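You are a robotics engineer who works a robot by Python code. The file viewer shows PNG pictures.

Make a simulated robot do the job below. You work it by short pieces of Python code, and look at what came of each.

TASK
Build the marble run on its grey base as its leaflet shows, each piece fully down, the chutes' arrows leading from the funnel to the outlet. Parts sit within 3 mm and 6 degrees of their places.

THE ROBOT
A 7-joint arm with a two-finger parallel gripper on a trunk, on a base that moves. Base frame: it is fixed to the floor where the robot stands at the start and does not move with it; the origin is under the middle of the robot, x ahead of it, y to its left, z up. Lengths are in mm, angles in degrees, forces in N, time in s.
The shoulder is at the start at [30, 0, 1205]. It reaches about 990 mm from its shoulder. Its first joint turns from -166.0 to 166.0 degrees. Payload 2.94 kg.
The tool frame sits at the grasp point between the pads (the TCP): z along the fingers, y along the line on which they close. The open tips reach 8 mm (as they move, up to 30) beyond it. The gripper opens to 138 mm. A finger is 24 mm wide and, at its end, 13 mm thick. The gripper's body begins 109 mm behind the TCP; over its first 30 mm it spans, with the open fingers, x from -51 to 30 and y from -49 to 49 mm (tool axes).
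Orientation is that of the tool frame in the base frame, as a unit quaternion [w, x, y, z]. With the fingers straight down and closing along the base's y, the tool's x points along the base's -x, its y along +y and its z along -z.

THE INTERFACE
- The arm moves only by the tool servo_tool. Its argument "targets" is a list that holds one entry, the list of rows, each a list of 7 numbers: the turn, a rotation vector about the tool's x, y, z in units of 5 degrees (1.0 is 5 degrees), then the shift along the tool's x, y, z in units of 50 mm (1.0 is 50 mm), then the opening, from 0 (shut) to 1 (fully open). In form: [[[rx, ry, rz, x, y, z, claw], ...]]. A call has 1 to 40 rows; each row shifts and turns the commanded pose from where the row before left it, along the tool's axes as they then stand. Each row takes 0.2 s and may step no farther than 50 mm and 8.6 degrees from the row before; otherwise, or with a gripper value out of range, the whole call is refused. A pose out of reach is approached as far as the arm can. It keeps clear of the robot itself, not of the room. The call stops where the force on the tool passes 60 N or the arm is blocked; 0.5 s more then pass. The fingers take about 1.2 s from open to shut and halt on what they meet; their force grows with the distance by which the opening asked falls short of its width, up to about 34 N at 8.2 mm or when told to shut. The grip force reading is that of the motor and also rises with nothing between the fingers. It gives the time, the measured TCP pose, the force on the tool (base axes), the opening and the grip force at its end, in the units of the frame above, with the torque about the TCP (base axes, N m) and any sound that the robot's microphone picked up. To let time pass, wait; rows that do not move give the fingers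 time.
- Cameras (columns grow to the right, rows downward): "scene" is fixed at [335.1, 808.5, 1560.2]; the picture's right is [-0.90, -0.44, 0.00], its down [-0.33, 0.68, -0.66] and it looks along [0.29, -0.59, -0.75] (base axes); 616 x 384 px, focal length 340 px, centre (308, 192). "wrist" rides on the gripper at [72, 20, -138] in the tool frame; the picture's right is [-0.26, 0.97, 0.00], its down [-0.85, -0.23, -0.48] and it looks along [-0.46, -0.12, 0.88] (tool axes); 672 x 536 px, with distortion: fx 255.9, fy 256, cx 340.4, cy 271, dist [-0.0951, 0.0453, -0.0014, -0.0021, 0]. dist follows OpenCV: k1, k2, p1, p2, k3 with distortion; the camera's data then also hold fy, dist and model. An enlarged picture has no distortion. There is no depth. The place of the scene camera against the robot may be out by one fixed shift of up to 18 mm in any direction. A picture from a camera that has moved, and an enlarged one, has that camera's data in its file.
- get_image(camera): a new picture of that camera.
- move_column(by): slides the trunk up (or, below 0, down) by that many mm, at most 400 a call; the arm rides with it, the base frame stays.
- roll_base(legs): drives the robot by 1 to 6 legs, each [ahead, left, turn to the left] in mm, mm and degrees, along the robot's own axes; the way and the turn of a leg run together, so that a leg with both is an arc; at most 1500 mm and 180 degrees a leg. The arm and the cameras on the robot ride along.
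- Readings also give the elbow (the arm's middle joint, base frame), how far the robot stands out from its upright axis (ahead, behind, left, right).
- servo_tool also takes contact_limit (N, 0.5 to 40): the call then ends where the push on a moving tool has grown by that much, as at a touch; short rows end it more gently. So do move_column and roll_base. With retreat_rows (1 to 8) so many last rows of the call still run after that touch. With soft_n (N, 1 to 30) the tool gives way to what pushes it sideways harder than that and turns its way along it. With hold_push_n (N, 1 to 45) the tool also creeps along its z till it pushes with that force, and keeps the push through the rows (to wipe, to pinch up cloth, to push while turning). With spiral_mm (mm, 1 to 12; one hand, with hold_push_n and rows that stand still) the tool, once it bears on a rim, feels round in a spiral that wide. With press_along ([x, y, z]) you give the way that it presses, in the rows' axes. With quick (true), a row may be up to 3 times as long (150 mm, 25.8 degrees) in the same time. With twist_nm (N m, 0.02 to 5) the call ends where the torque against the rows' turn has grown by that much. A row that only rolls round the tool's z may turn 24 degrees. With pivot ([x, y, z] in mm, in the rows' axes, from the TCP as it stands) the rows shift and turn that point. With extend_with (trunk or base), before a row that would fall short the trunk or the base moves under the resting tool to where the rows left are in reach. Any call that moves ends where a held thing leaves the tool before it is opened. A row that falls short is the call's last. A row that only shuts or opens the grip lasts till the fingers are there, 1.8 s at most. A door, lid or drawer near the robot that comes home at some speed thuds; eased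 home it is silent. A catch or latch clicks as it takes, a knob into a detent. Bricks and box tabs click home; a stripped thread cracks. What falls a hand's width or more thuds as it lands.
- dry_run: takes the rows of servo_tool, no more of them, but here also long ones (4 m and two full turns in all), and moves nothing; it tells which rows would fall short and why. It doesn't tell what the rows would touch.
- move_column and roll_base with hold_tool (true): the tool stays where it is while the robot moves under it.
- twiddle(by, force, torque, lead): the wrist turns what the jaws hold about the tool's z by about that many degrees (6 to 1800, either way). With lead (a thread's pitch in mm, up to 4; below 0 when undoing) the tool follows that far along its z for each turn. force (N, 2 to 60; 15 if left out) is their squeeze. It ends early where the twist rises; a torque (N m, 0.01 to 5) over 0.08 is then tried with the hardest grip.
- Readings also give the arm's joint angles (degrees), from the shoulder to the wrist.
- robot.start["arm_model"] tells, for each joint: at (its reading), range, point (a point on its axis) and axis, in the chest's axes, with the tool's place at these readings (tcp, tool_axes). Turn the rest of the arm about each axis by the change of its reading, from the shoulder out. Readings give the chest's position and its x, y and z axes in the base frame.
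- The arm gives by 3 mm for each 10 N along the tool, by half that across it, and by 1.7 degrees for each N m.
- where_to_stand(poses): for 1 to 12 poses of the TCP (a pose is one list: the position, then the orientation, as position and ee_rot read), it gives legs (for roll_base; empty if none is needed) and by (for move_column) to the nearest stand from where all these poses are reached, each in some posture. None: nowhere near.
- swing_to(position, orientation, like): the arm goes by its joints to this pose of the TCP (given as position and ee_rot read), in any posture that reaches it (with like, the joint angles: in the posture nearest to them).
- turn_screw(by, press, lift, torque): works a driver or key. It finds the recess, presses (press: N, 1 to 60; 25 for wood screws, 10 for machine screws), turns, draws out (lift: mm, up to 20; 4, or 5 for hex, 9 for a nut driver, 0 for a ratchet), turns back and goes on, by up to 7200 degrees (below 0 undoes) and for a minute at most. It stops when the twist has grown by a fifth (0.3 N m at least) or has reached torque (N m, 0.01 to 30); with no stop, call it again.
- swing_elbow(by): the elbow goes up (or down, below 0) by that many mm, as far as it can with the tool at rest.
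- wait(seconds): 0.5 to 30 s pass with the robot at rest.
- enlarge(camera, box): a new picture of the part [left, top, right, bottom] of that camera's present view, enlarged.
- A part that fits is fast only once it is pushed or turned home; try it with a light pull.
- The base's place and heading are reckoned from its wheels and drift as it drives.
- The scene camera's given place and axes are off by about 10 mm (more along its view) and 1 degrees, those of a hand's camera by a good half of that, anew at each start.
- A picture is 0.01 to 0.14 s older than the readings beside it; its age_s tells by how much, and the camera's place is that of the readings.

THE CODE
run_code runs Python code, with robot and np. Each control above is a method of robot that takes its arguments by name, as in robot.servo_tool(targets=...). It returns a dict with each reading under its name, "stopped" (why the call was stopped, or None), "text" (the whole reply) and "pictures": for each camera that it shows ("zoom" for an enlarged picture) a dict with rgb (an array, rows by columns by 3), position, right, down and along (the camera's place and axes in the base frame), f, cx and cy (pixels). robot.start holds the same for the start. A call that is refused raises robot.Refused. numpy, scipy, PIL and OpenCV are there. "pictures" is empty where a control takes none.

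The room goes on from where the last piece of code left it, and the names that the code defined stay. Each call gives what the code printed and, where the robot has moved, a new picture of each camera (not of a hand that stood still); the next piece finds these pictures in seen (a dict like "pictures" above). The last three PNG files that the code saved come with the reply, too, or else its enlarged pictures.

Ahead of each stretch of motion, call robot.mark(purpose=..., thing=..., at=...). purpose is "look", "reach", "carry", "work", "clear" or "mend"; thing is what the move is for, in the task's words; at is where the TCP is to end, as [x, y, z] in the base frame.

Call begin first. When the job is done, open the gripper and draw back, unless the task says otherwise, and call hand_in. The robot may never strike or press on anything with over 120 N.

Request:
begin()

```text
The code runs in /workdir/runs/start0.
time_s: 0.0
position: [261.3, 341.4, 1103.0]
ee_rot: [0.0, 0.0, 1.0, 0.0]
wrist_force: [-0.6, -0.1, 0.1]
moment: [0.01, 0.03, 0.02]
opening: 138.2
grip_force: 0.0
joint angles: [-21.7, 14.8, 39.1, 113.7, -11.3, 55.3, 66.3]
elbow: [132.1, 59.9, 1545.7]
trunk travel left (down, up): [-425.0, 29.0]
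robot x, y, heading: [0.2, 2.9, 0.0]
stands out: [312.0, 283.0, 435.0, 283.0]
chest position: [0.2, 1.3, 1204.1]
chest axes: [[1.0, 0.0, 0.0], [0.0, 1.0, 0.0], [0.0, 0.0, 1.0]]
at 0 s; pictures: scene, wrist
```

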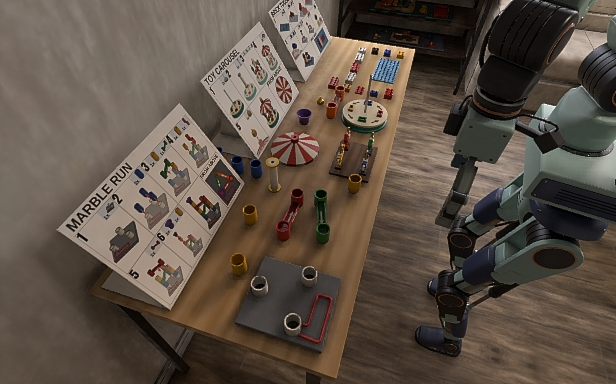

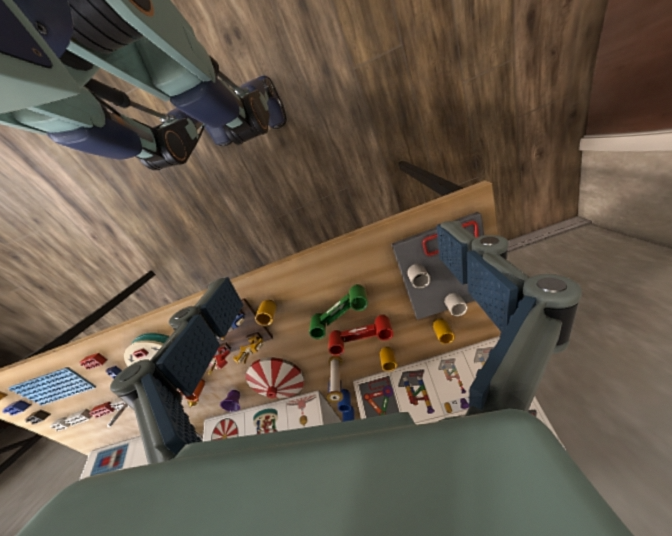

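```python
from PIL import Image
import cv2, json
print({k:(v if k!='pictures' else list(v)) for k,v in robot.start.items()})
def save(p,name):
    Image.fromarray(np.asarray(p['rgb']).astype(np.uint8)).save(name)
def zoom(cam,box,name=None):
    r=robot.enlarge(camera=cam,box=box)
    p=r['pictures']['zoom']
    if name: save(p,name)
    return p
z1=zoom('scene',[50,95,250,315],'z1.png')
z2=zoom('scene',[210,170,370,360],'z2.png')
z3=zoom('scene',[200,70,390,210],'z3.png')
print({k:v for k,v in z1.items() if k!='rgb'}, z1['rgb'].shape)
```

```text
{'stopped': None, 'text': 'time_s: 0.0\nposition: [261.3, 341.4, 1103.0]\nee_rot: [0.0, 0.0, 1.0, 0.0]\nwrist_force: [-0.6, -0.1, 0.1]\nmoment: [0.01, 0.03, 0.02]\nopening: 138.2\ngrip_force: 0.0\njoint angles: [-21.7, 14.8, 39.1, 113.7, -11.3, 55.3, 66.3]\nelbow: [132.1, 59.9, 1545.7]\ntrunk travel left (down, up): [-425.0, 29.0]\nrobot x, y, heading: [0.2, 2.9, 0.0]\nstands out: [312.0, 283.0, 435.0, 283.0]\nchest position: [0.2, 1.3, 1204.1]\nchest axes: [[1.0, 0.0, 0.0], [0.0, 1.0, 0.0], [0.0, 0.0, 1.0]]', 'time_s': 0.0, 'position': [261.3, 341.4, 1103.0], 'ee_rot': [0.0, 0.0, 1.0, 0.0], 'wrist_force': [-0.6, -0.1, 0.1], 'moment': [0.01, 0.03, 0.02], 'opening': 138.2, 'grip_force': 0.0, 'joint angles': [-21.7, 14.8, 39.1, 113.7, -11.3, 55.3, 66.3], 'elbow': [132.1, 59.9, 1545.7], 'trunk travel left (down, up)': [-425.0, 29.0], 'robot x, y, heading': [0.2, 2.9, 0.0], 'stands out': [312.0, 283.0, 435.0, 283.0], 'chest position': [0.2, 1.3, 1204.1], 'chest axes': [[1.0, 0.0, 0.0], [0.0, 1.0, 0.0], [0.0, 0.0, 1.0]], 'pictures': ['scene', 'wrist'], 'arm_model': {'at': [-21.68, 14.77, 39.05, 113.66, -11.27, 55.28, 66.26], 'range': [[-164.0, 164.0], [-84.0, 118.0], [-147.0, 147.0], [2.0, 147.0], [-164.0, 164.0], [-115.0, 115.0],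 [-172.0, 172.0]], 'point': [[30.0, 0.0, -140.0], [30.0, 0.0, 0.0], [55.6, 10.2, 104.4], [131.2, 63.4, 341.3], [182.1, 162.5, 305.1], [260.8, 341.6, 169.6], [260.8, 341.6, 99.6]], 'axis': [[0.0, 0.0, -1.0], [-0.3694, 0.9293, 0.0], [0.237, 0.0942, 0.9669], [-0.853, 0.4966, 0.1606], [0.3309, 0.7525, -0.5694], [-0.9154, 0.4025, 0.0], [0.0001, 0.0001, -1.0]], 'slides': [False, False, False, False, False, False, False], 'tcp': [260.8, 341.6, -102.4], 'tool_axes': [[-1.0, -0.0001, -0.0001], [-0.0001, 1.0, 0.0001], [0.0001, 0.0001, -1.0]]}}
{'position': array([ 335.1,  808.5, 1560.2]), 'right': array([-0.8997, -0.4366,  0.    ]), 'down': array([-0.3285,  0.6769, -0.6587]), 'along': array([ 0.2876, -0.5926, -0.7524]), 'f': 593.2, 'cx': 537.6, 'cy': 169.3, 'age_s': 0.039} (384, 616, 3)
at 0 s; pictures: z1.png, z2.png, z3.png
```

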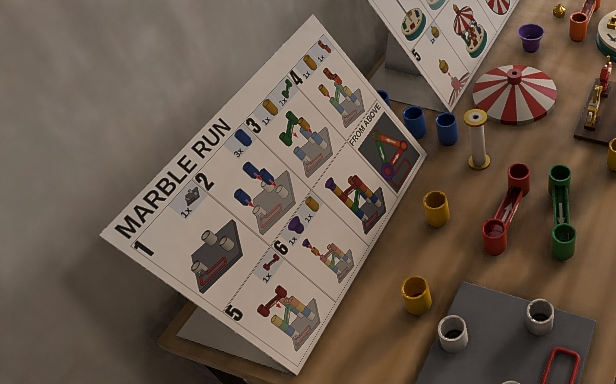

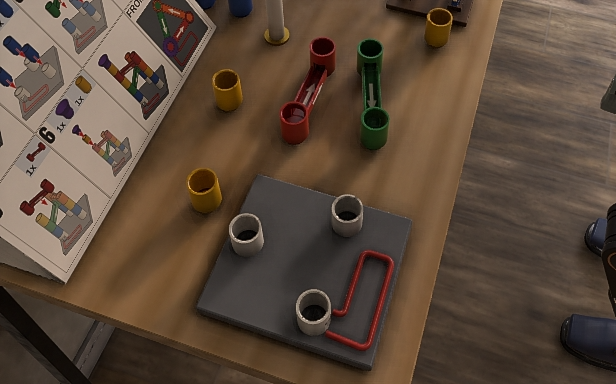

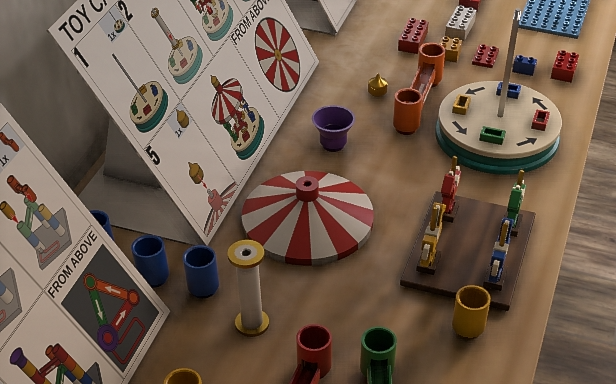

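```python
def up(p,name,s=2):
    im=Image.fromarray(np.asarray(p['rgb']).astype(np.uint8))
    im.resize((im.width*s,im.height*s),Image.LANCZOS).save(name)
a=zoom('scene',[80,175,182,265]); up(a,'a.png')
b=zoom('scene',[140,115,242,205]); up(b,'b.png')
c=zoom('scene',[130,215,232,305]); up(c,'c.png')
print(a['f'],b['f'],c['f'])
```

```text
1450.1 1450.1 1450.1
at 0 s; pictures: a.png, b.png, c.png
```

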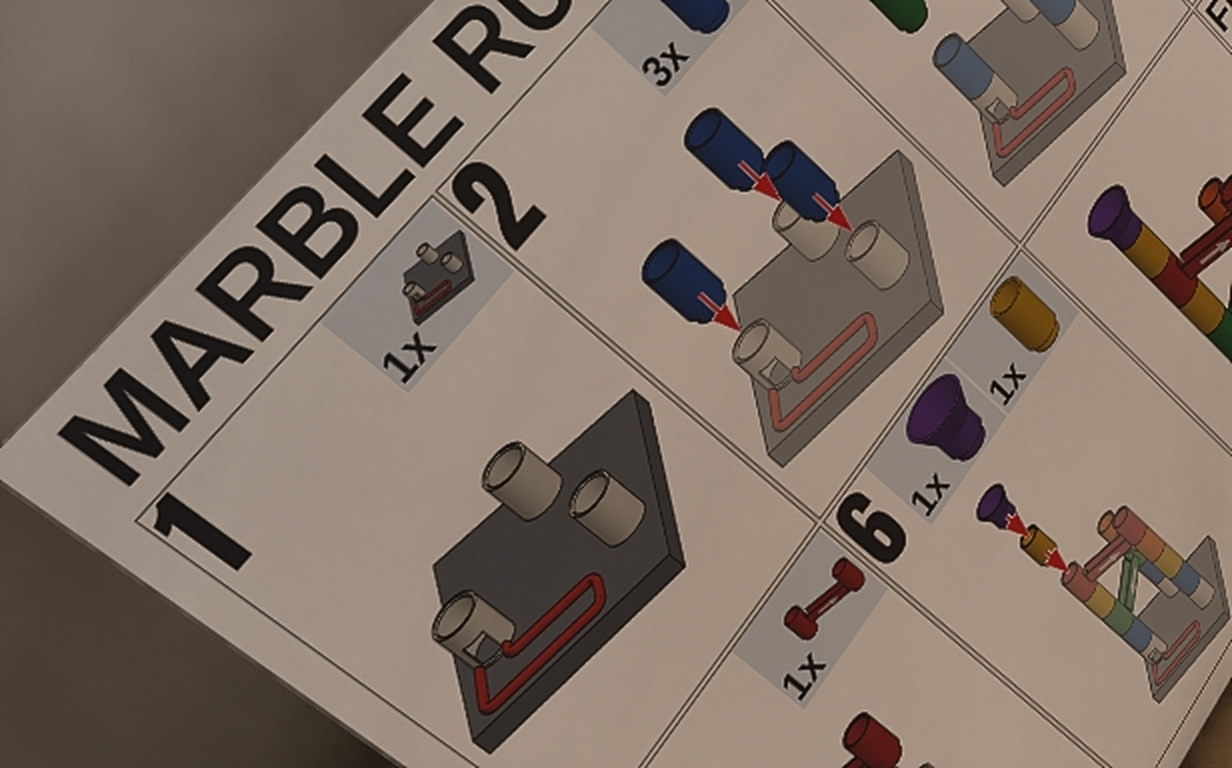

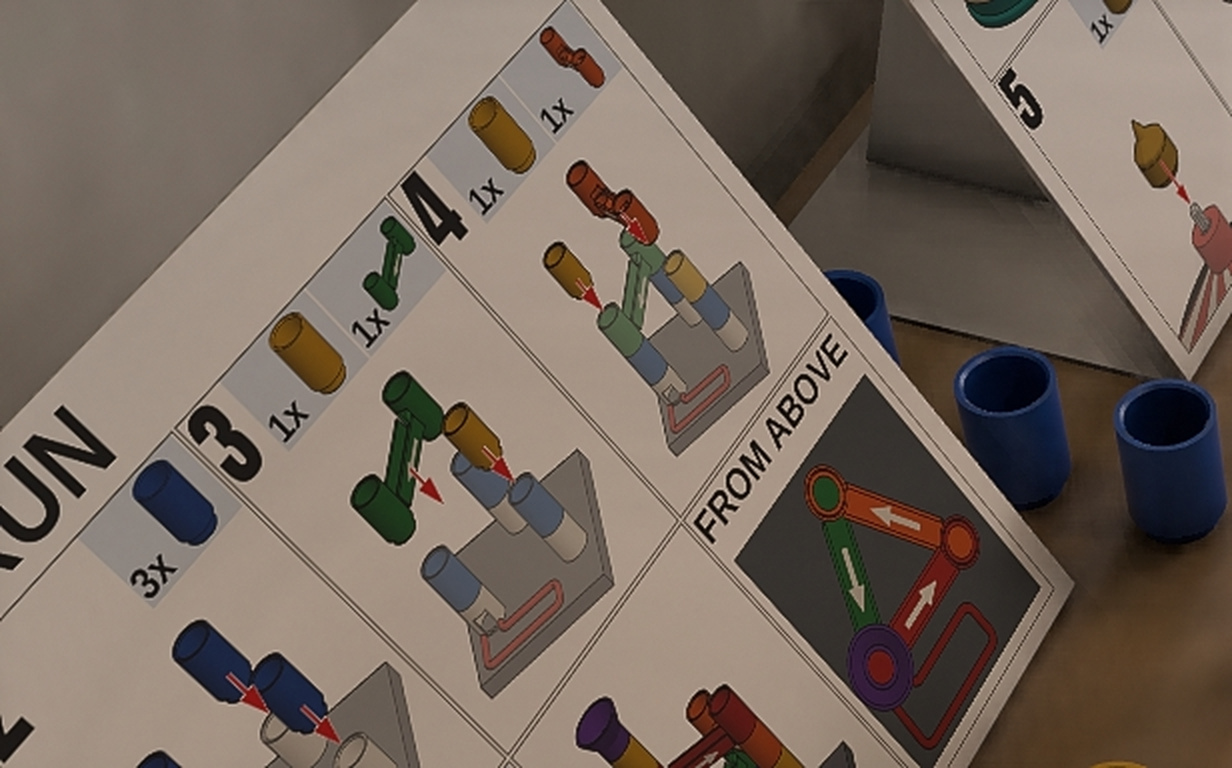

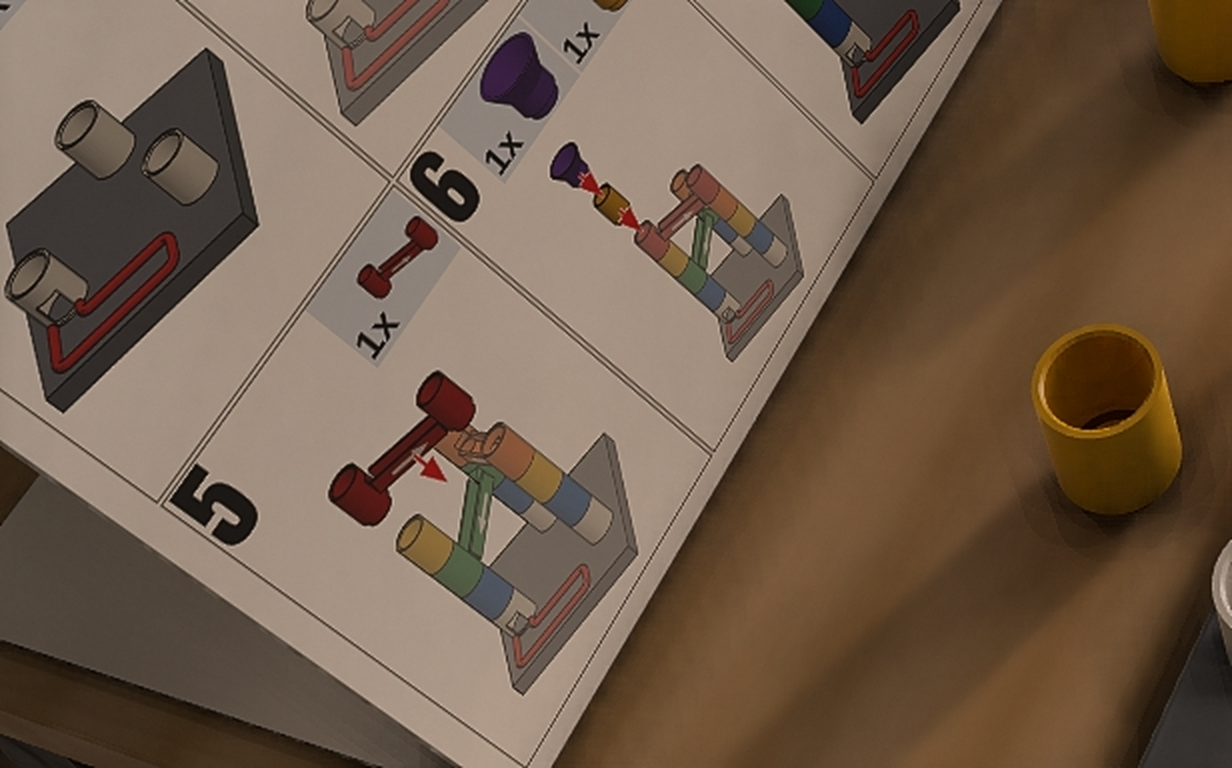

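```python
sc=robot.start['pictures']['scene']
def ray(p,u,v):
    d=np.array(p['along'])+np.array(p['right'])*(u-p['cx'])/p['f']+np.array(p['down'])*(v-p['cy'])/p['f']
    return d/np.linalg.norm(d)
def proj(p,X):
    X=np.asarray(X,float)-np.array(p['position'])
    z=X@np.array(p['along'])
    return np.stack([p['cx']+p['f']*(X@np.array(p['right']))/z, p['cy']+p['f']*(X@np.array(p['down']))/z],-1)
def toscene(p,u,v):
    return (u-p['cx'])/p['f']*sc['f']+sc['cx'],(v-p['cy'])/p['f']*sc['f']+sc['cy']
cor=np.float32([toscene(z1,*q) for q in [(100,235),(316,15),(427,154),(297,375)]])
print(cor)
W,H=1800,1300
Hm=cv2.getPerspectiveTransform(np.float32([[0,0],[W,0],[W,H],[0,H]]),cor)
out=np.zeros((H,W,3),np.uint8)
for x0 in (50,110,160):
  for y0 in (95,140,185,230,260):
    p=zoom('scene',[x0,y0,x0+96,y0+60])
    K=np.array([[p['f']/sc['f'],0,p['cx']-sc['cx']*p['f']/sc['f']],[0,p['f']/sc['f'],p['cy']-sc['cy']*p['f']/sc['f']],[0,0,1]])
    w=cv2.warpPerspective(np.asarray(p['rgb']),K@Hm,(W,H),flags=cv2.INTER_CUBIC|cv2.WARP_INVERSE_MAP)
    m=cv2.warpPerspective(np.ones(p['rgb'].shape[:2],np.uint8),K@Hm,(W,H),flags=cv2.INTER_NEAREST|cv2.WARP_INVERSE_MAP)
    m=cv2.erode(m,np.ones((9,9)))
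    out[m>0]=w[m>0]
out=np.clip(out.astype(float)*1.45,0,255).astype(np.uint8)
Image.fromarray(out).save('leaf.png')
w=robot.start['pictures']['wrist']
print({k:v for k,v in w.items() if k!='rgb'})
wz=zoom('wrist',[290,200,510,376]); up(wz,'wz.png')
print({k:v for k,v in wz.items() if k!='rgb'})
wz2=zoom('wrist',[170,290,370,450]); up(wz2,'wz2.png')
```

```text
[[ 57.257854 229.6457  ]
 [181.02455  103.587036]
 [244.62688  183.2332  ]
 [170.13766  309.86484 ]]
{'position': array([ 186.9,  361.2, 1241.6]), 'right': array([ 2.624e-01,  9.650e-01, -2.000e-04]), 'down': array([ 0.8491, -0.2308,  0.4753]), 'along': array([ 0.4586, -0.1249, -0.8799]), 'f': 255.9, 'cx': 340.4, 'cy': 271.0, 'fy': 256.0, 'dist': array([-0.0951,  0.0453, -0.0014, -0.0021,  0.    ]), 'model': 'radial', 'age_s': 0.028}
{'position': array([ 186.9,  361.2, 1241.6]), 'right': array([ 2.624e-01,  9.650e-01, -2.000e-04]), 'down': array([ 0.8491, -0.2308,  0.4753]), 'along': array([ 0.4586, -0.1249, -0.8799]), 'f': 746.2, 'cx': 150.3, 'cy': 215.3, 'age_s': 0.028}
at 0 s; pictures: leaf.png, wz.png, wz2.png
```

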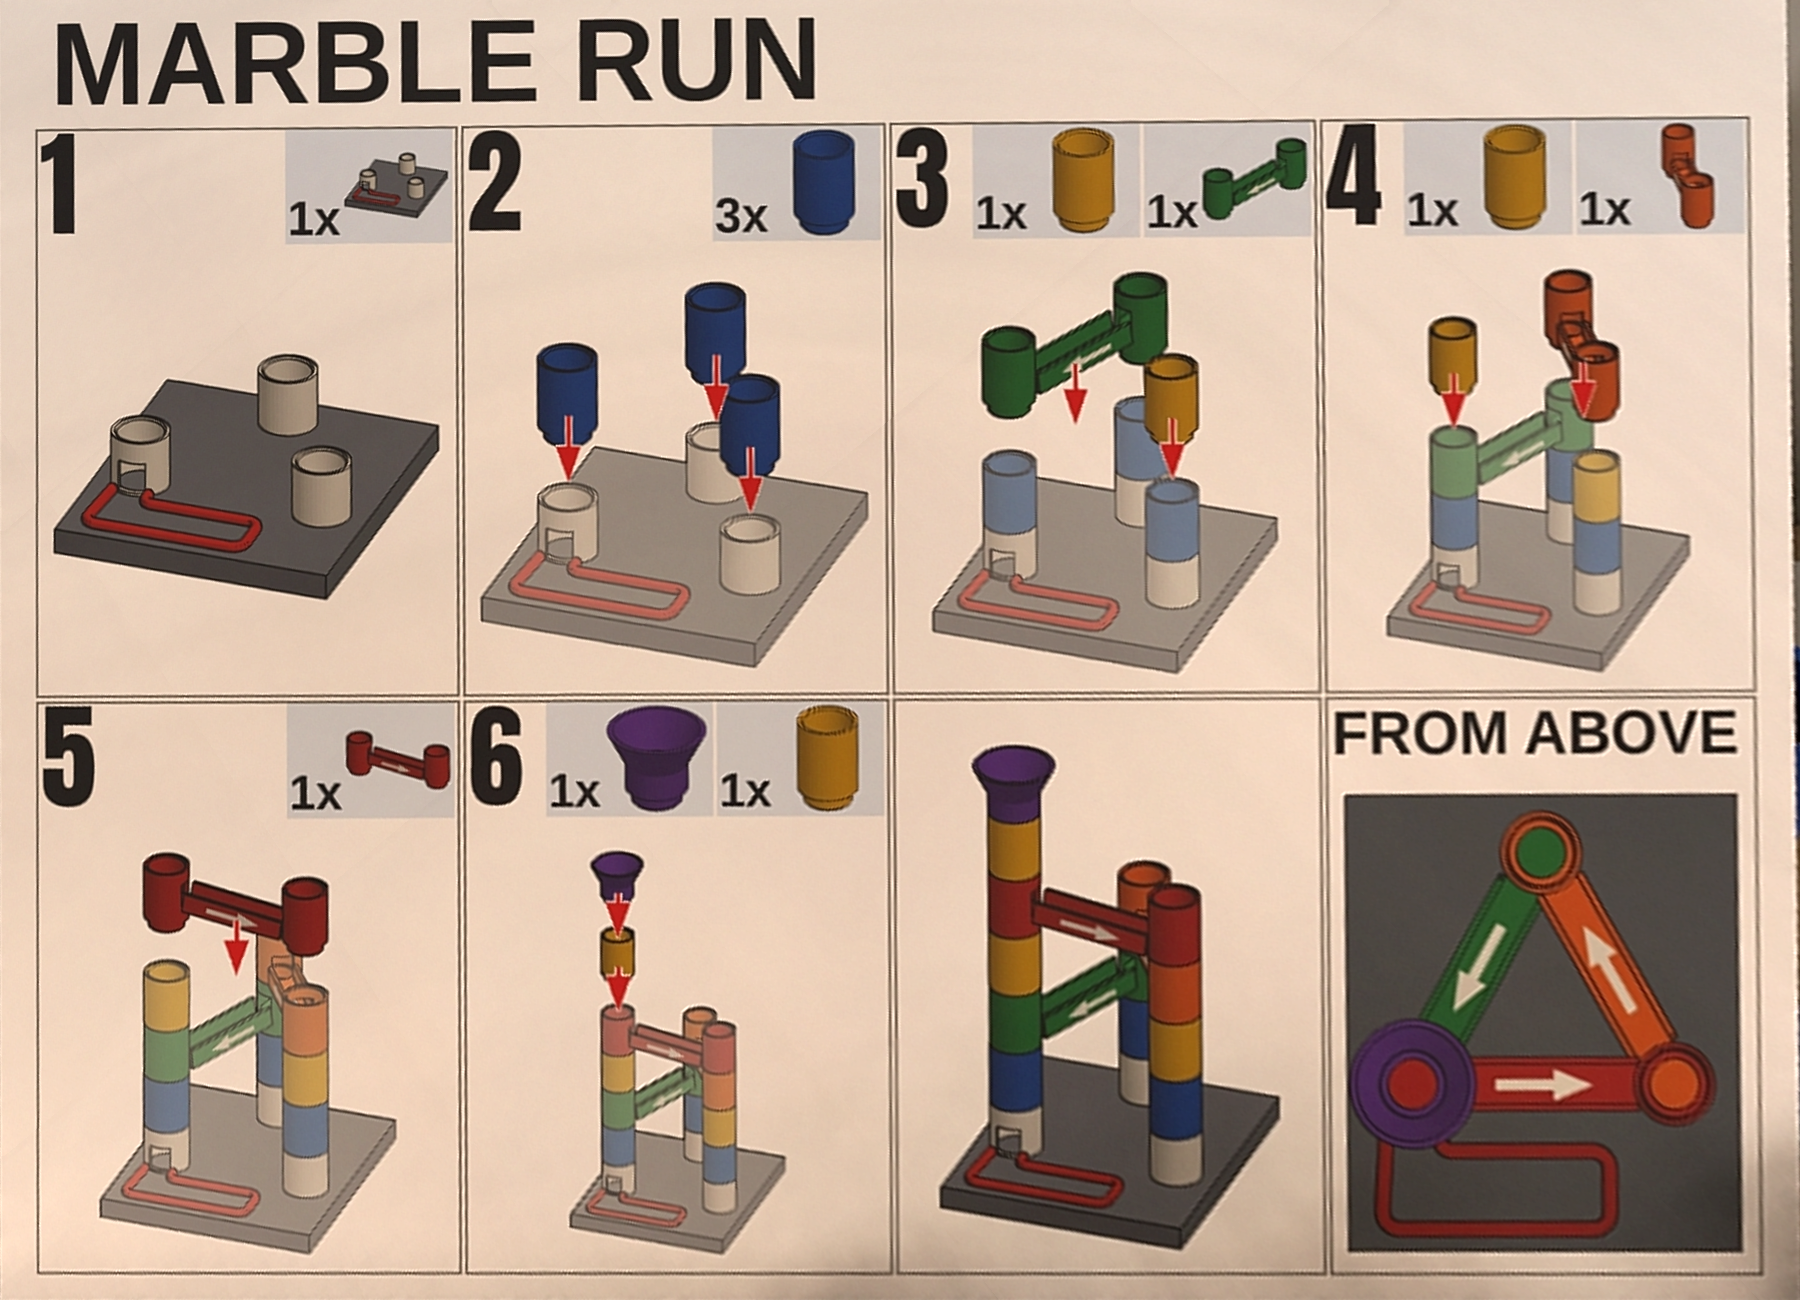

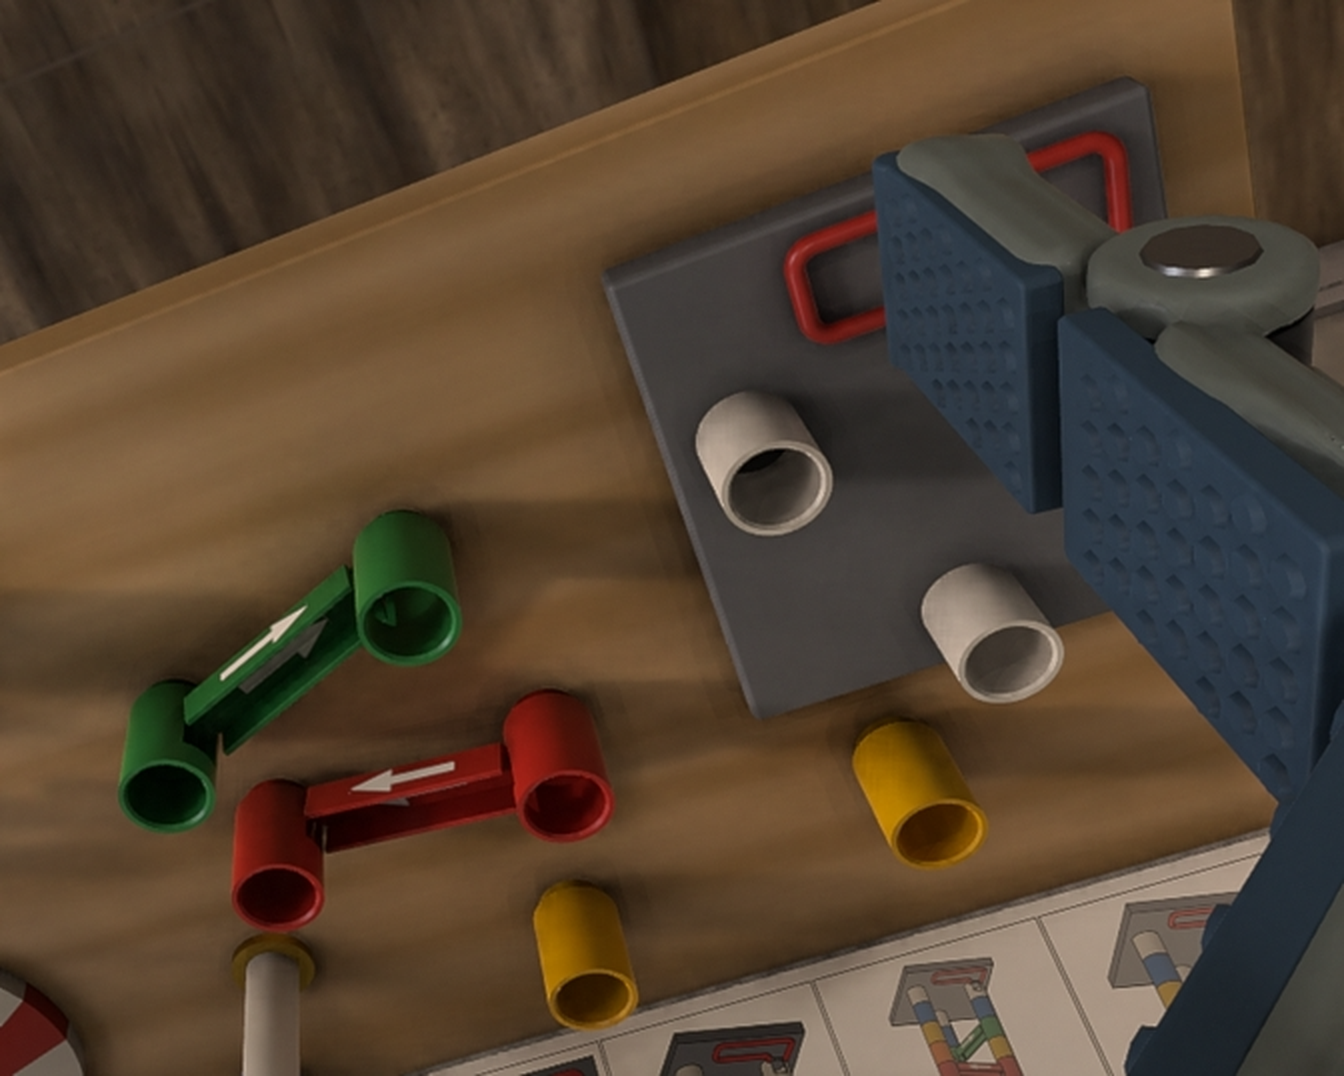

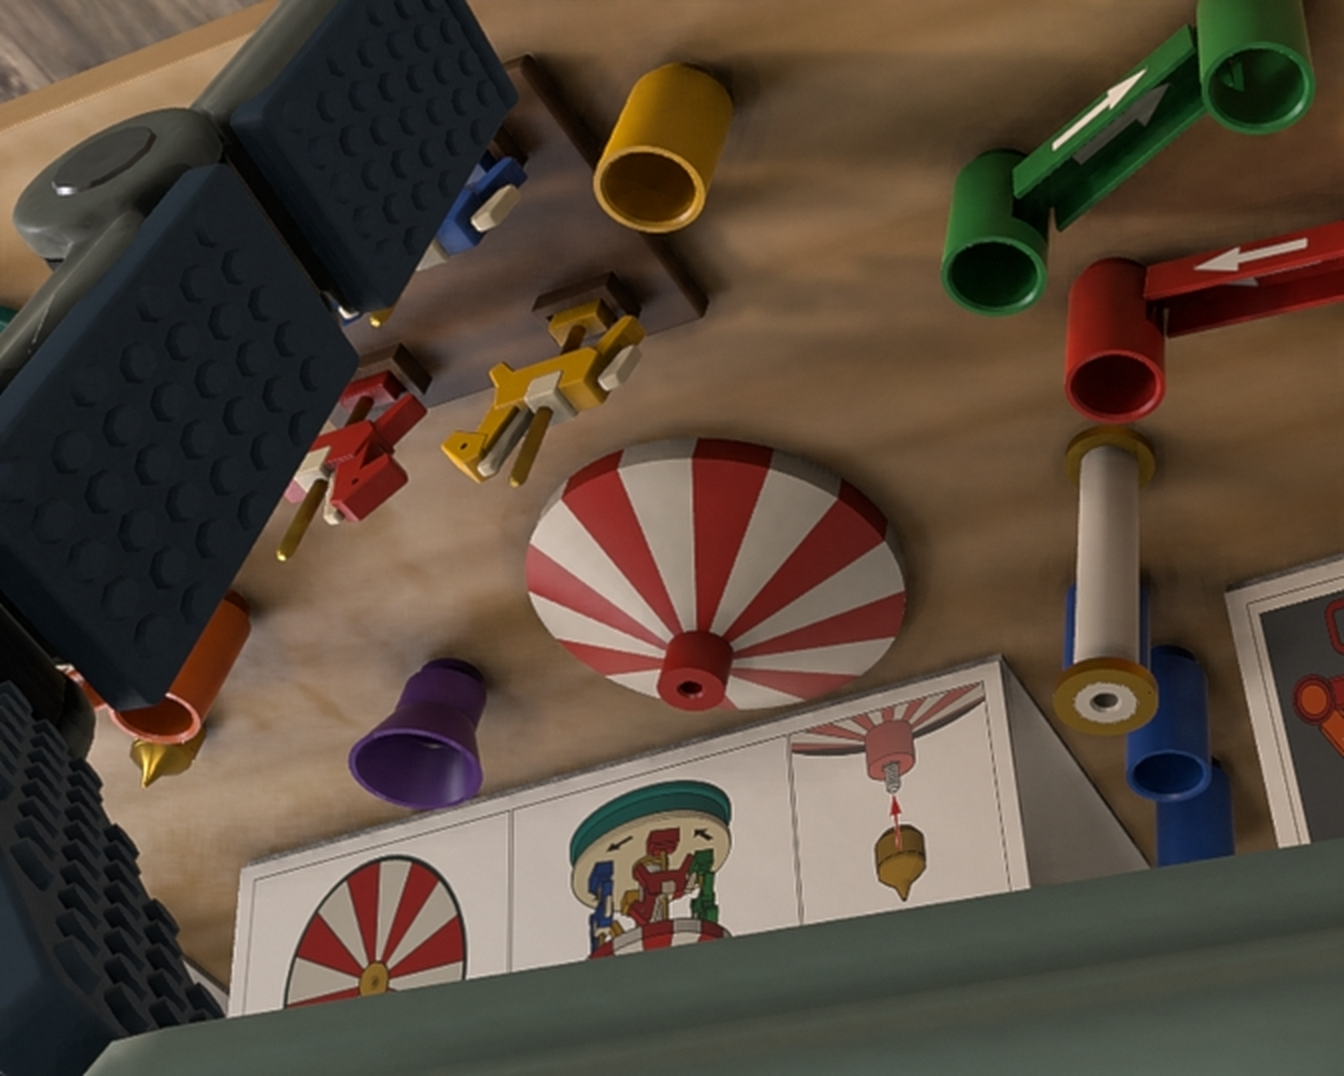

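```python
def tri(obs):
    A=np.zeros((3,3));b=np.zeros(3)
    for p,u,v in obs:
        d=ray(p,u,v);M=np.eye(3)-np.outer(d,d);A+=M;b+=M@np.array(p['position'])
    X=np.linalg.solve(A,b)
    e=[np.linalg.norm(np.cross(X-np.array(p['position']),ray(p,u,v))) for p,u,v in obs]
    return X,np.array(e)
def onz(p,u,v,z):
    d=ray(p,u,v);o=np.array(p['position']);return o+d*(z-o[2])/d[2]
np.set_printoptions(precision=1,suppress=True,linewidth=160)
pts={'C':((778,487),(347,207)),'B':((1010,660),(246,227)),'Glow':((409,620),(375,120)),'Ghigh':((167,793),(370,50)),'Rhigh':((565,801),(295,115)),'Rlow':((277,894),(322,48)),'Y1':((939,831),(203,181)),'Y2':((592,995),(226,80)),'plateTL':((757,712),(259,176)),'plateTR':((606,275),(411,219))}
for k,(a_,b_) in pts.items():
    print(k,*tri([(wz,a_[0]/2,a_[1]/2),(z2,*b_)]))
pts={'Y3':((650,187),(472,297)),'fun':((415,765),(334,116)),'Bl2':((1168,772),(149,246)),'spool':((1105,700),(246,253)),'roof':((690,688),(307,183))}
for k,(a_,b_) in pts.items():
    print(k,*tri([(wz2,a_[0]/2,a_[1]/2),(z3,*b_)]))
a=zoom('scene',[200,135,296,195]); up(a,'a.png')
b=zoom('scene',[280,75,376,135]); up(b,'b.png')
c=zoom('scene',[230,255,350,345]); up(c,'c.png')
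```

```text
C [500.3 448.2 789.6] [11.6 11.6]
B [599.2 524.7 789.2] [10.7 10.7]
Glow [527.7 307.8 778.7] [9.8 9.8]
Ghigh [590.6 189.7 771.3] [8.8 8.8]
Rhigh [630.6 349.2 780.4] [9.2 9.2]
Rlow [657.1 218.6 772.2] [8.8 8.8]
Y1 [682.8 493.9 786.3] [10.4 10.4]
Y2 [749.1 339.3 778.9] [10.4 10.4]
plateTL [639.2 436.4 743.3] [10.3 10.3]
plateTR [426.6 407.  745.7] [13.8 13.8]
Y3 [523.5  73.1 763. ] [9.6 9.6]
fun [ 838.9 -194.8  746.5] [8.2 8.2]
Bl2 [904.5 174.9 773.7] [9.6 9.6]
spool [756.  187.9 837.2] [8.3 8.3]
roof [791.5 -21.3 768.6] [7.8 7.8]
at 0 s; pictures: a.png, b.png, c.png
```

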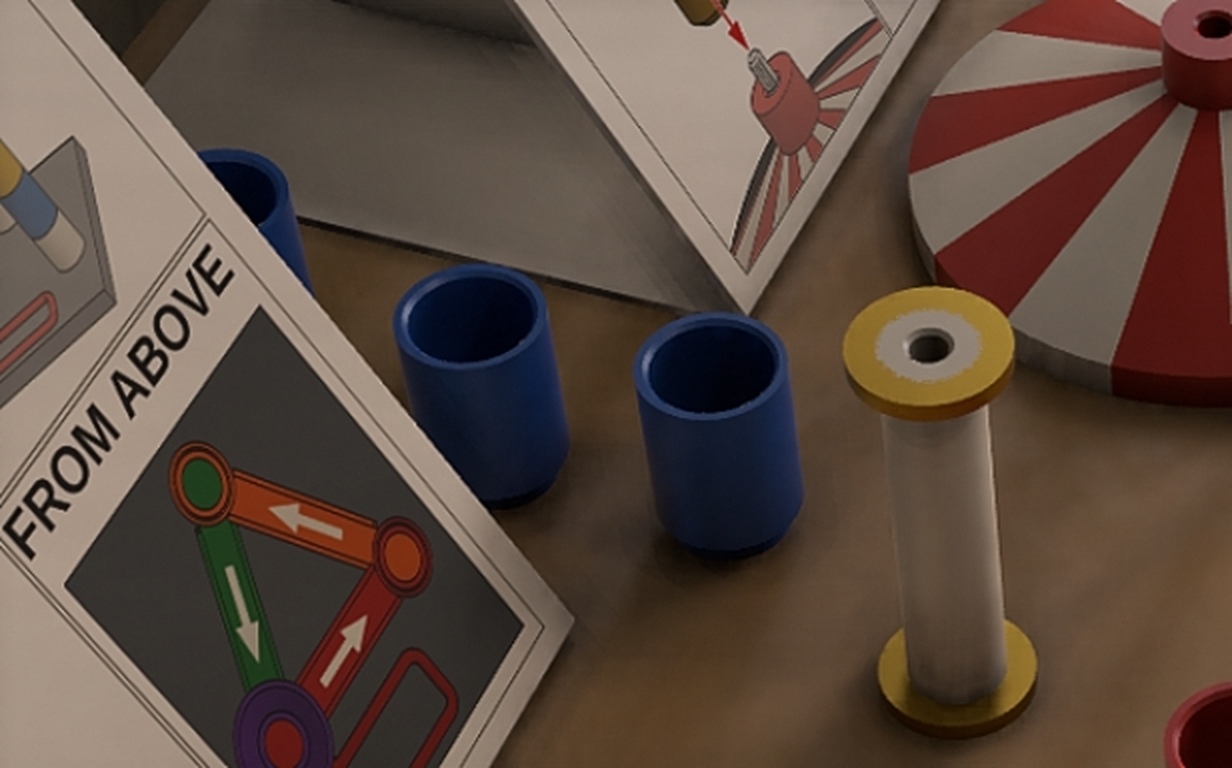

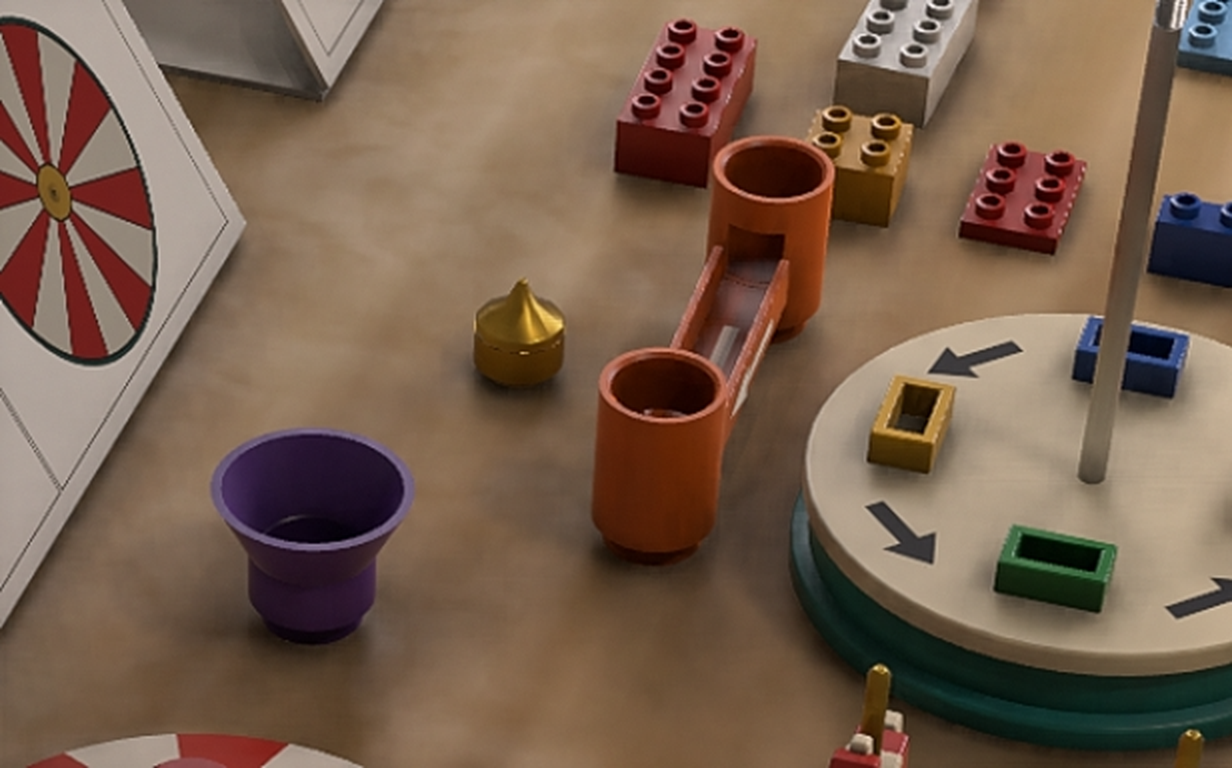

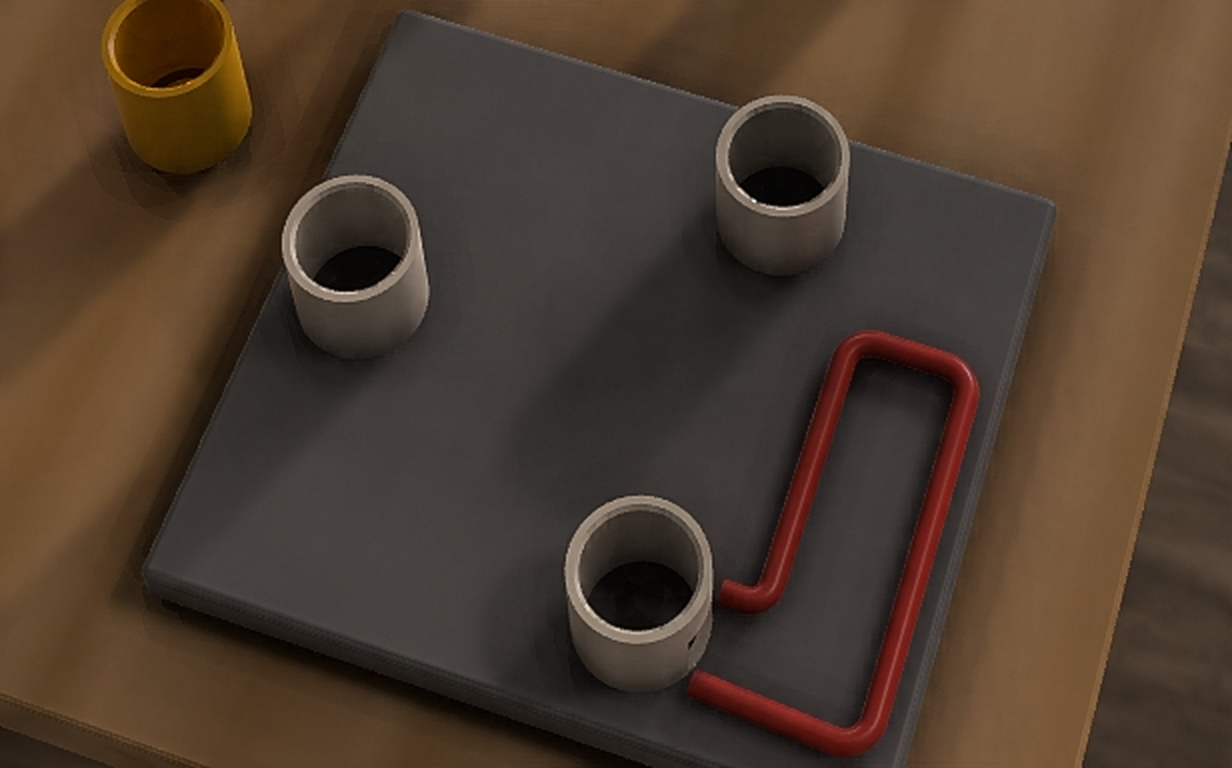

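```python
from scipy.optimize import least_squares, minimize
from scipy.spatial.transform import Rotation as Rot
from scipy.ndimage import map_coordinates, gaussian_filter
def q2R(q): return Rot.from_quat([q[1],q[2],q[3],q[0]]).as_matrix()
def R2q(R):
    q=Rot.from_matrix(R).as_quat(); return [float(q[3]),float(q[0]),float(q[1]),float(q[2])]
def camR(p):
    M=np.stack([p['right'],p['down'],p['along']],1); U,_,Vt=np.linalg.svd(M); return U@Vt
def circ(X,R,n=(0,0,1),N=120):
    n=np.array(n,float);n/=np.linalg.norm(n)
    a=np.cross([0,1,0],n);a/=np.linalg.norm(a);b=np.cross(n,a)
    t=np.arange(N)*2*np.pi/N
    return np.array(X)+R*(np.outer(np.cos(t),a)+np.outer(np.sin(t),b))
def nrm2(c):
    t=np.roll(c,-1,0)-np.roll(c,1,0);n=np.stack([t[:,1],-t[:,0]],1);n/=np.linalg.norm(n,axis=1)[:,None]
    if np.sum((c-c.mean(0))*n)<0:n=-n
    return n
def grads(p,s):
    im=np.sqrt(np.asarray(p['rgb']).astype(float)+4)
    gx=[gaussian_filter(im[...,k],s,order=(0,1)) for k in range(3)]
    gy=[gaussian_filter(im[...,k],s,order=(1,0)) for k in range(3)]
    return gx,gy
def gsample(G,P,n):
    gx,gy=G;co=[P[...,1],P[...,0]];s=0
    for k in range(3):
        s=s+(map_coordinates(gx[k],co,order=1,cval=0)*n[...,0]+map_coordinates(gy[k],co,order=1,cval=0)*n[...,1])**2
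    return np.sqrt(s)
def fit_rim(p,X0,Ro,Ri,n=(0,0,1),search=10,free_ratio=False,scale_rng=(0.9,1.1),mask=None):
    """circle pair at depth of X0; returns centre (same depth), scale, diagnostics"""
    X0=np.array(X0,float);Rc=camR(p);dep=(X0-p['position'])@Rc[:,2];mm=dep/p['f']
    G=grads(p,1.5)
    best=(-1,)
    st=np.arange(-search/mm,search/mm+1,1.5)
    du,dv=np.meshgrid(st,st);D=np.stack([du.ravel(),dv.ravel()],1)
    gm=np.sqrt(sum(g**2 for g in G[0]+G[1]))
    for s in np.arange(scale_rng[0],scale_rng[1]+1e-6,0.02):
        cs=[proj(p,circ(X0,s*r,n,36)) for r in (Ro,Ri)]
        c=np.vstack(cs);nn=np.vstack([nrm2(x) for x in cs])
        v=np.sqrt(gsample(G,c[None]+D[:,None],nn[None])).mean(1)
        i=v.argmax()
        if v[i]>best[0]:best=(v[i],s,D[i])
    _,s,d=best
    x=np.array([d[0]*mm,d[1]*mm,s,s]);G=grads(p,1.0)
    def model(x):
        X=X0+Rc[:,0]*x[0]+Rc[:,1]*x[1]
        return X,[proj(p,circ(X,x[2]*Ro,n)),proj(p,circ(X,(x[3] if free_ratio else x[2])*Ri,n))]
    for w in (max(2.5,0.9/mm),max(2,0.6/mm),max(2,0.5/mm)):
        X,cs=model(x);c=np.vstack(cs);nn=np.vstack([nrm2(k) for k in cs])
        t=np.linspace(-w,w,41)
        g=gsample(G,c[:,None]+t[None,:,None]*nn[:,None],nn[:,None])
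        i=g.argmax(1);gv=g.max(1);ok=(i>0)&(i<40)&(gv>0.06)
        E=c+t[i][:,None]*nn
        if mask is not None: ok&=mask(E)
        wt=np.minimum(gv/0.3,1)*ok
        def res(x):
            return np.append(wt*np.sum((np.vstack(model(x)[1])-E)*nn,1),1e-3*(x[3]-x[2]))
        r=least_squares(res,x,loss='cauchy',f_scale=max(0.5,0.12/mm));x=r.x
    X,cs=model(x)
    return dict(X=X,s=x[2],si=x[3],uv=proj(p,X),cs=cs,E=E[ok],rms=float(np.sqrt(np.mean(r.fun[:-1][ok]**2))*mm),nok=int(ok.sum()),p=p,Ro=Ro,Ri=Ri)
def tile(f,label='',size=300):
    p=f['p'];c=np.vstack(f['cs']);m=(c.max(0)+c.min(0))/2;h=(c.max(0)-c.min(0)).max()*0.75
    k=size/(2*h);M=np.array([[k,0,size/2-k*m[0]],[0,k,size/2-k*m[1]]])
    im=cv2.warpAffine(np.ascontiguousarray(p['rgb']),M,(size,size),flags=cv2.INTER_CUBIC)
    im=(255*(im/255.)**0.7).astype(np.uint8)
    for q in c[::3]: cv2.circle(im,tuple(np.round((q*k+M[:,2])*16).astype(int).tolist()),12,(0,255,255),-1,cv2.LINE_AA,4)
    cv2.putText(im,label,(3,15),0,0.5,(255,255,255),1);return im
def sheet(ts,name,nc=4):
    ts=list(ts)
    while len(ts)%nc: ts.append(np.zeros_like(ts[0]))
    Image.fromarray(np.vstack([np.hstack(ts[i:i+nc]) for i in range(0,len(ts),nc)])).save(name)
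def wproj(p,X):
    X=(np.atleast_2d(X)-p['position'])@camR(p)
    K=np.array([[p['f'],0,p['cx']],[0,p.get('fy',p['f']),p['cy']],[0,0,1]])
    return cv2.projectPoints(X.astype(float),np.zeros(3),np.zeros(3),K,np.array(p.get('dist',np.zeros(5)),float))[0].reshape(-1,2)
def zoom_at(cam,full,X,k=6):
    u,v=wproj(full,X)[0];Hh,Ww=full['rgb'].shape[:2];w,h=Ww/k,Hh/k
    l=min(max(u-w/2,0),Ww-w);t=min(max(v-h/2,0),Hh-h)
    return zoom(cam,[int(l),int(t),int(l+w),int(t+h)])
# scene guesses
S0={'A':onz(z2,313,305,790),'B':onz(z2,246,227,790),'C':onz(z2,347,207,790),'Gl':onz(z2,375,120,785),'Gh':onz(z2,370,50,785),'Rh':onz(z2,295,115,785),'Rl':onz(z2,322,48,785),
'Y1':onz(z2,203,181,785),'Y2':onz(z2,226,80,785),'Y3':onz(z3,472,297,785),'B1':onz(a,712/2,365/2,785),'B2':onz(a,470/2,315/2,785),'B3':onz(a,222/2,193/2,785),'Ol':onz(b,663/2,384/2,785),'Oh':onz(b,773/2,170/2,785),'F':onz(b,312/2,488/2,780)}
SF={}
for k,X in S0.items():
    p=zoom_at('scene',sc,X)
    Ro,Ri=(29,26.5) if k=='F' else (19,15.8)
    SF[k]=fit_rim(p,X,Ro,Ri,search=3,free_ratio=True)
    f=SF[k];print(k,f['X'],'%.2f %.2f rms %.2f n %d'%(f['s']*Ro,f['si']*Ri,f['rms'],f['nok']))
sheet([tile(f,k) for k,f in SF.items()],'s.png')
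```

```text
A [491.2 566.7 789. ] 19.53 15.93 rms 0.19 n 237
B [609.1 518.9 789.2] 19.56 16.15 rms 0.24 n 197
C [509.1 441.2 788.9] 19.52 16.25 rms 0.38 n 220
Gl [534.4 301.4 786.6] 19.53 16.99 rms 0.25 n 219
Gh [592.6 189.6 786.2] 18.50 15.93 rms 0.29 n 222
Rh [639.2 342.4 787.1] 19.60 17.20 rms 0.25 n 210
Rl [658.3 217.4 786.1] 18.54 16.07 rms 0.33 n 207
Y1 [694.3 485.8 785.2] 19.76 17.00 rms 0.35 n 219
Y2 [755.4 332.9 785.3] 19.78 17.11 rms 0.28 n 212
Y3 [522.8  81.8 784.8] 19.63 17.02 rms 0.28 n 222
B1 [840.  162.1 784.5] 18.62 16.18 rms 0.35 n 202
B2 [905.6 173.3 784.6] 19.20 16.31 rms 0.44 n 205
B3 [992.8 163.7 784.3] 18.88 14.55 rms 0.39 n 101
Ol [ 745.6 -248.1  784.4] 18.38 15.85 rms 0.33 n 160
Oh [ 760.4 -373.3  785.1] 19.18 15.85 rms 0.56 n 211
F [ 821.7 -161.   780.2] 30.56 27.24 rms 0.22 n 210
at 0 s; pictures: s.png
```

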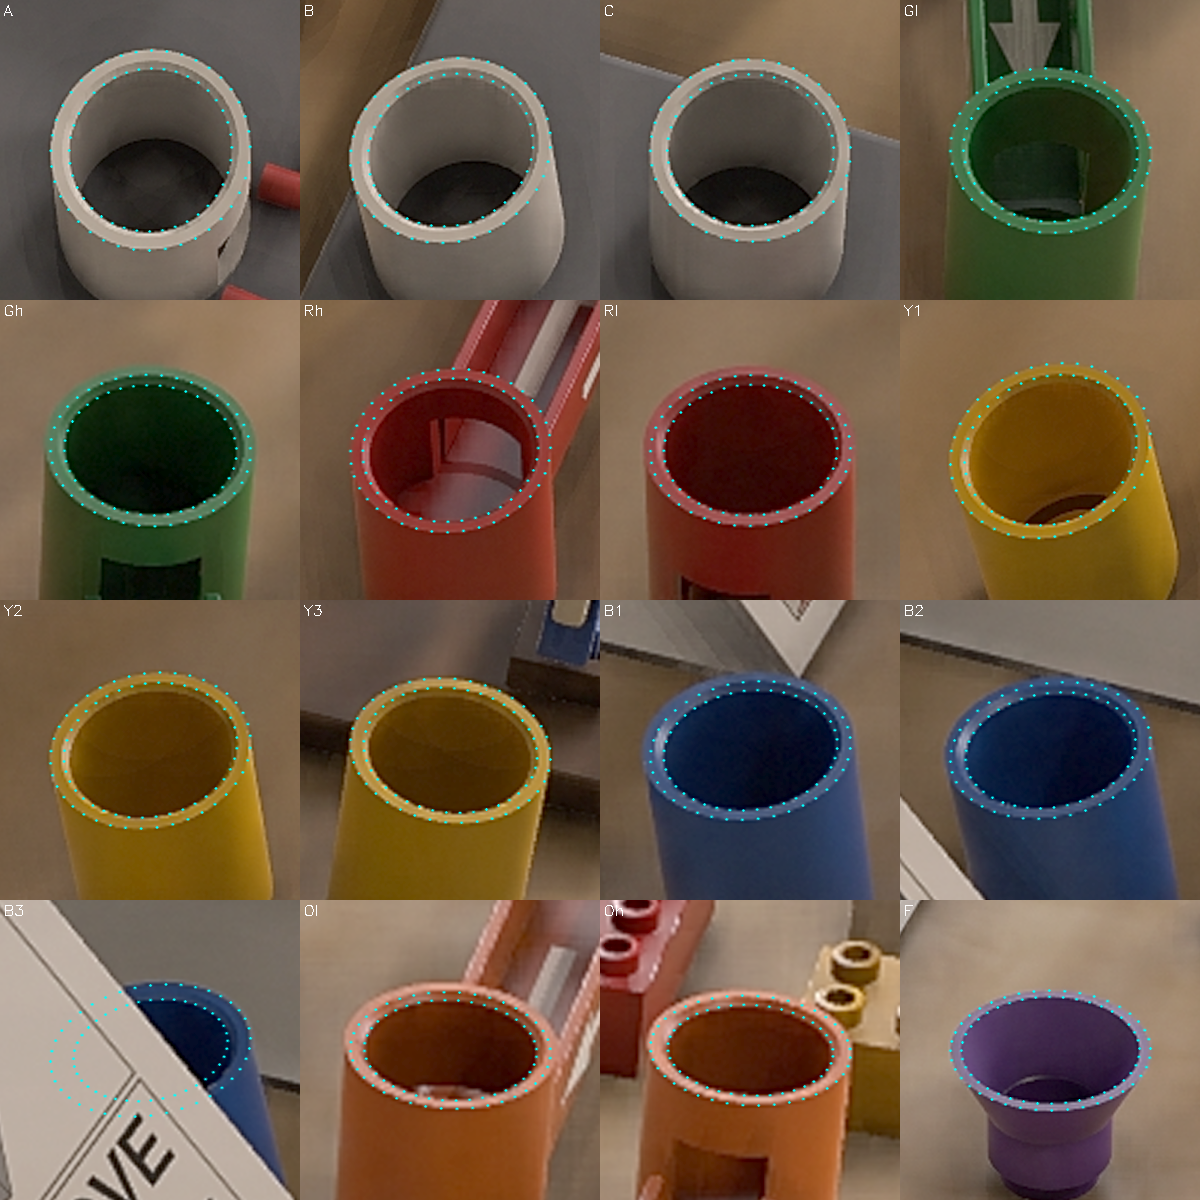

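```python
W0={'C':onz(wz,778/2,487/2,775),'B':onz(wz,1010/2,660/2,775),'Gl':onz(wz,409/2,620/2,772),'Gh':onz(wz,167/2,793/2,772),'Rh':onz(wz,565/2,801/2,772),'Rl':onz(wz,277/2,894/2,772),'Y1':onz(wz,939/2,831/2,772),'Y2':onz(wz,592/2,995/2,772),'Y3':onz(wz2,650/2,187/2,772),'F':onz(wz2,415/2,765/2,765),'B2':onz(wz2,1168/2,772/2,772)}
WF={}
for k,X in W0.items():
    p=zoom_at('wrist',w,X)
    Ro,Ri=(31,28) if k=='F' else (20,17.2)
    WF[k]=fit_rim(p,X,Ro,Ri,search=3,free_ratio=True,scale_rng=(0.96,1.06))
    f=WF[k];print(k,f['X'],'%.2f %.2f rms %.2f n %d'%(f['s']*Ro,f['si']*Ri,f['rms'],f['nok']))
sheet([tile(f,k) for k,f in WF.items()],'s.png')
g1=zoom('scene',[400,120,520,240]); up(g1,'g1.png')
g2=zoom('scene',[380,130,616,370]); up(g2,'g2.png')
```

```text
C [498.3 455.3 775.3] 19.96 17.54 rms 0.20 n 228
B [600.2 533.8 775.3] 19.88 17.52 rms 0.17 n 217
Gl [523.6 312.7 772.7] 20.03 17.59 rms 0.24 n 227
Gh [580.9 196.5 772.1] 18.77 16.31 rms 0.30 n 211
Rh [629.1 354.1 772.6] 18.75 16.27 rms 0.27 n 211
Rl [647.8 225.3 772.2] 18.70 16.22 rms 0.26 n 205
Y1 [686.2 500.8 772.7] 18.86 16.86 rms 0.37 n 177
Y2 [745.9 345.1 772.9] 19.91 17.49 rms 0.27 n 195
Y3 [509.   87.1 772.4] 20.20 17.56 rms 0.18 n 229
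F [ 806.8 -162.5  765.8] 31.05 27.69 rms 0.27 n 218
B2 [893.6 182.6 772.2] 20.77 15.98 rms 0.34 n 191
at 0 s; pictures: s.png, g1.png, g2.png
```

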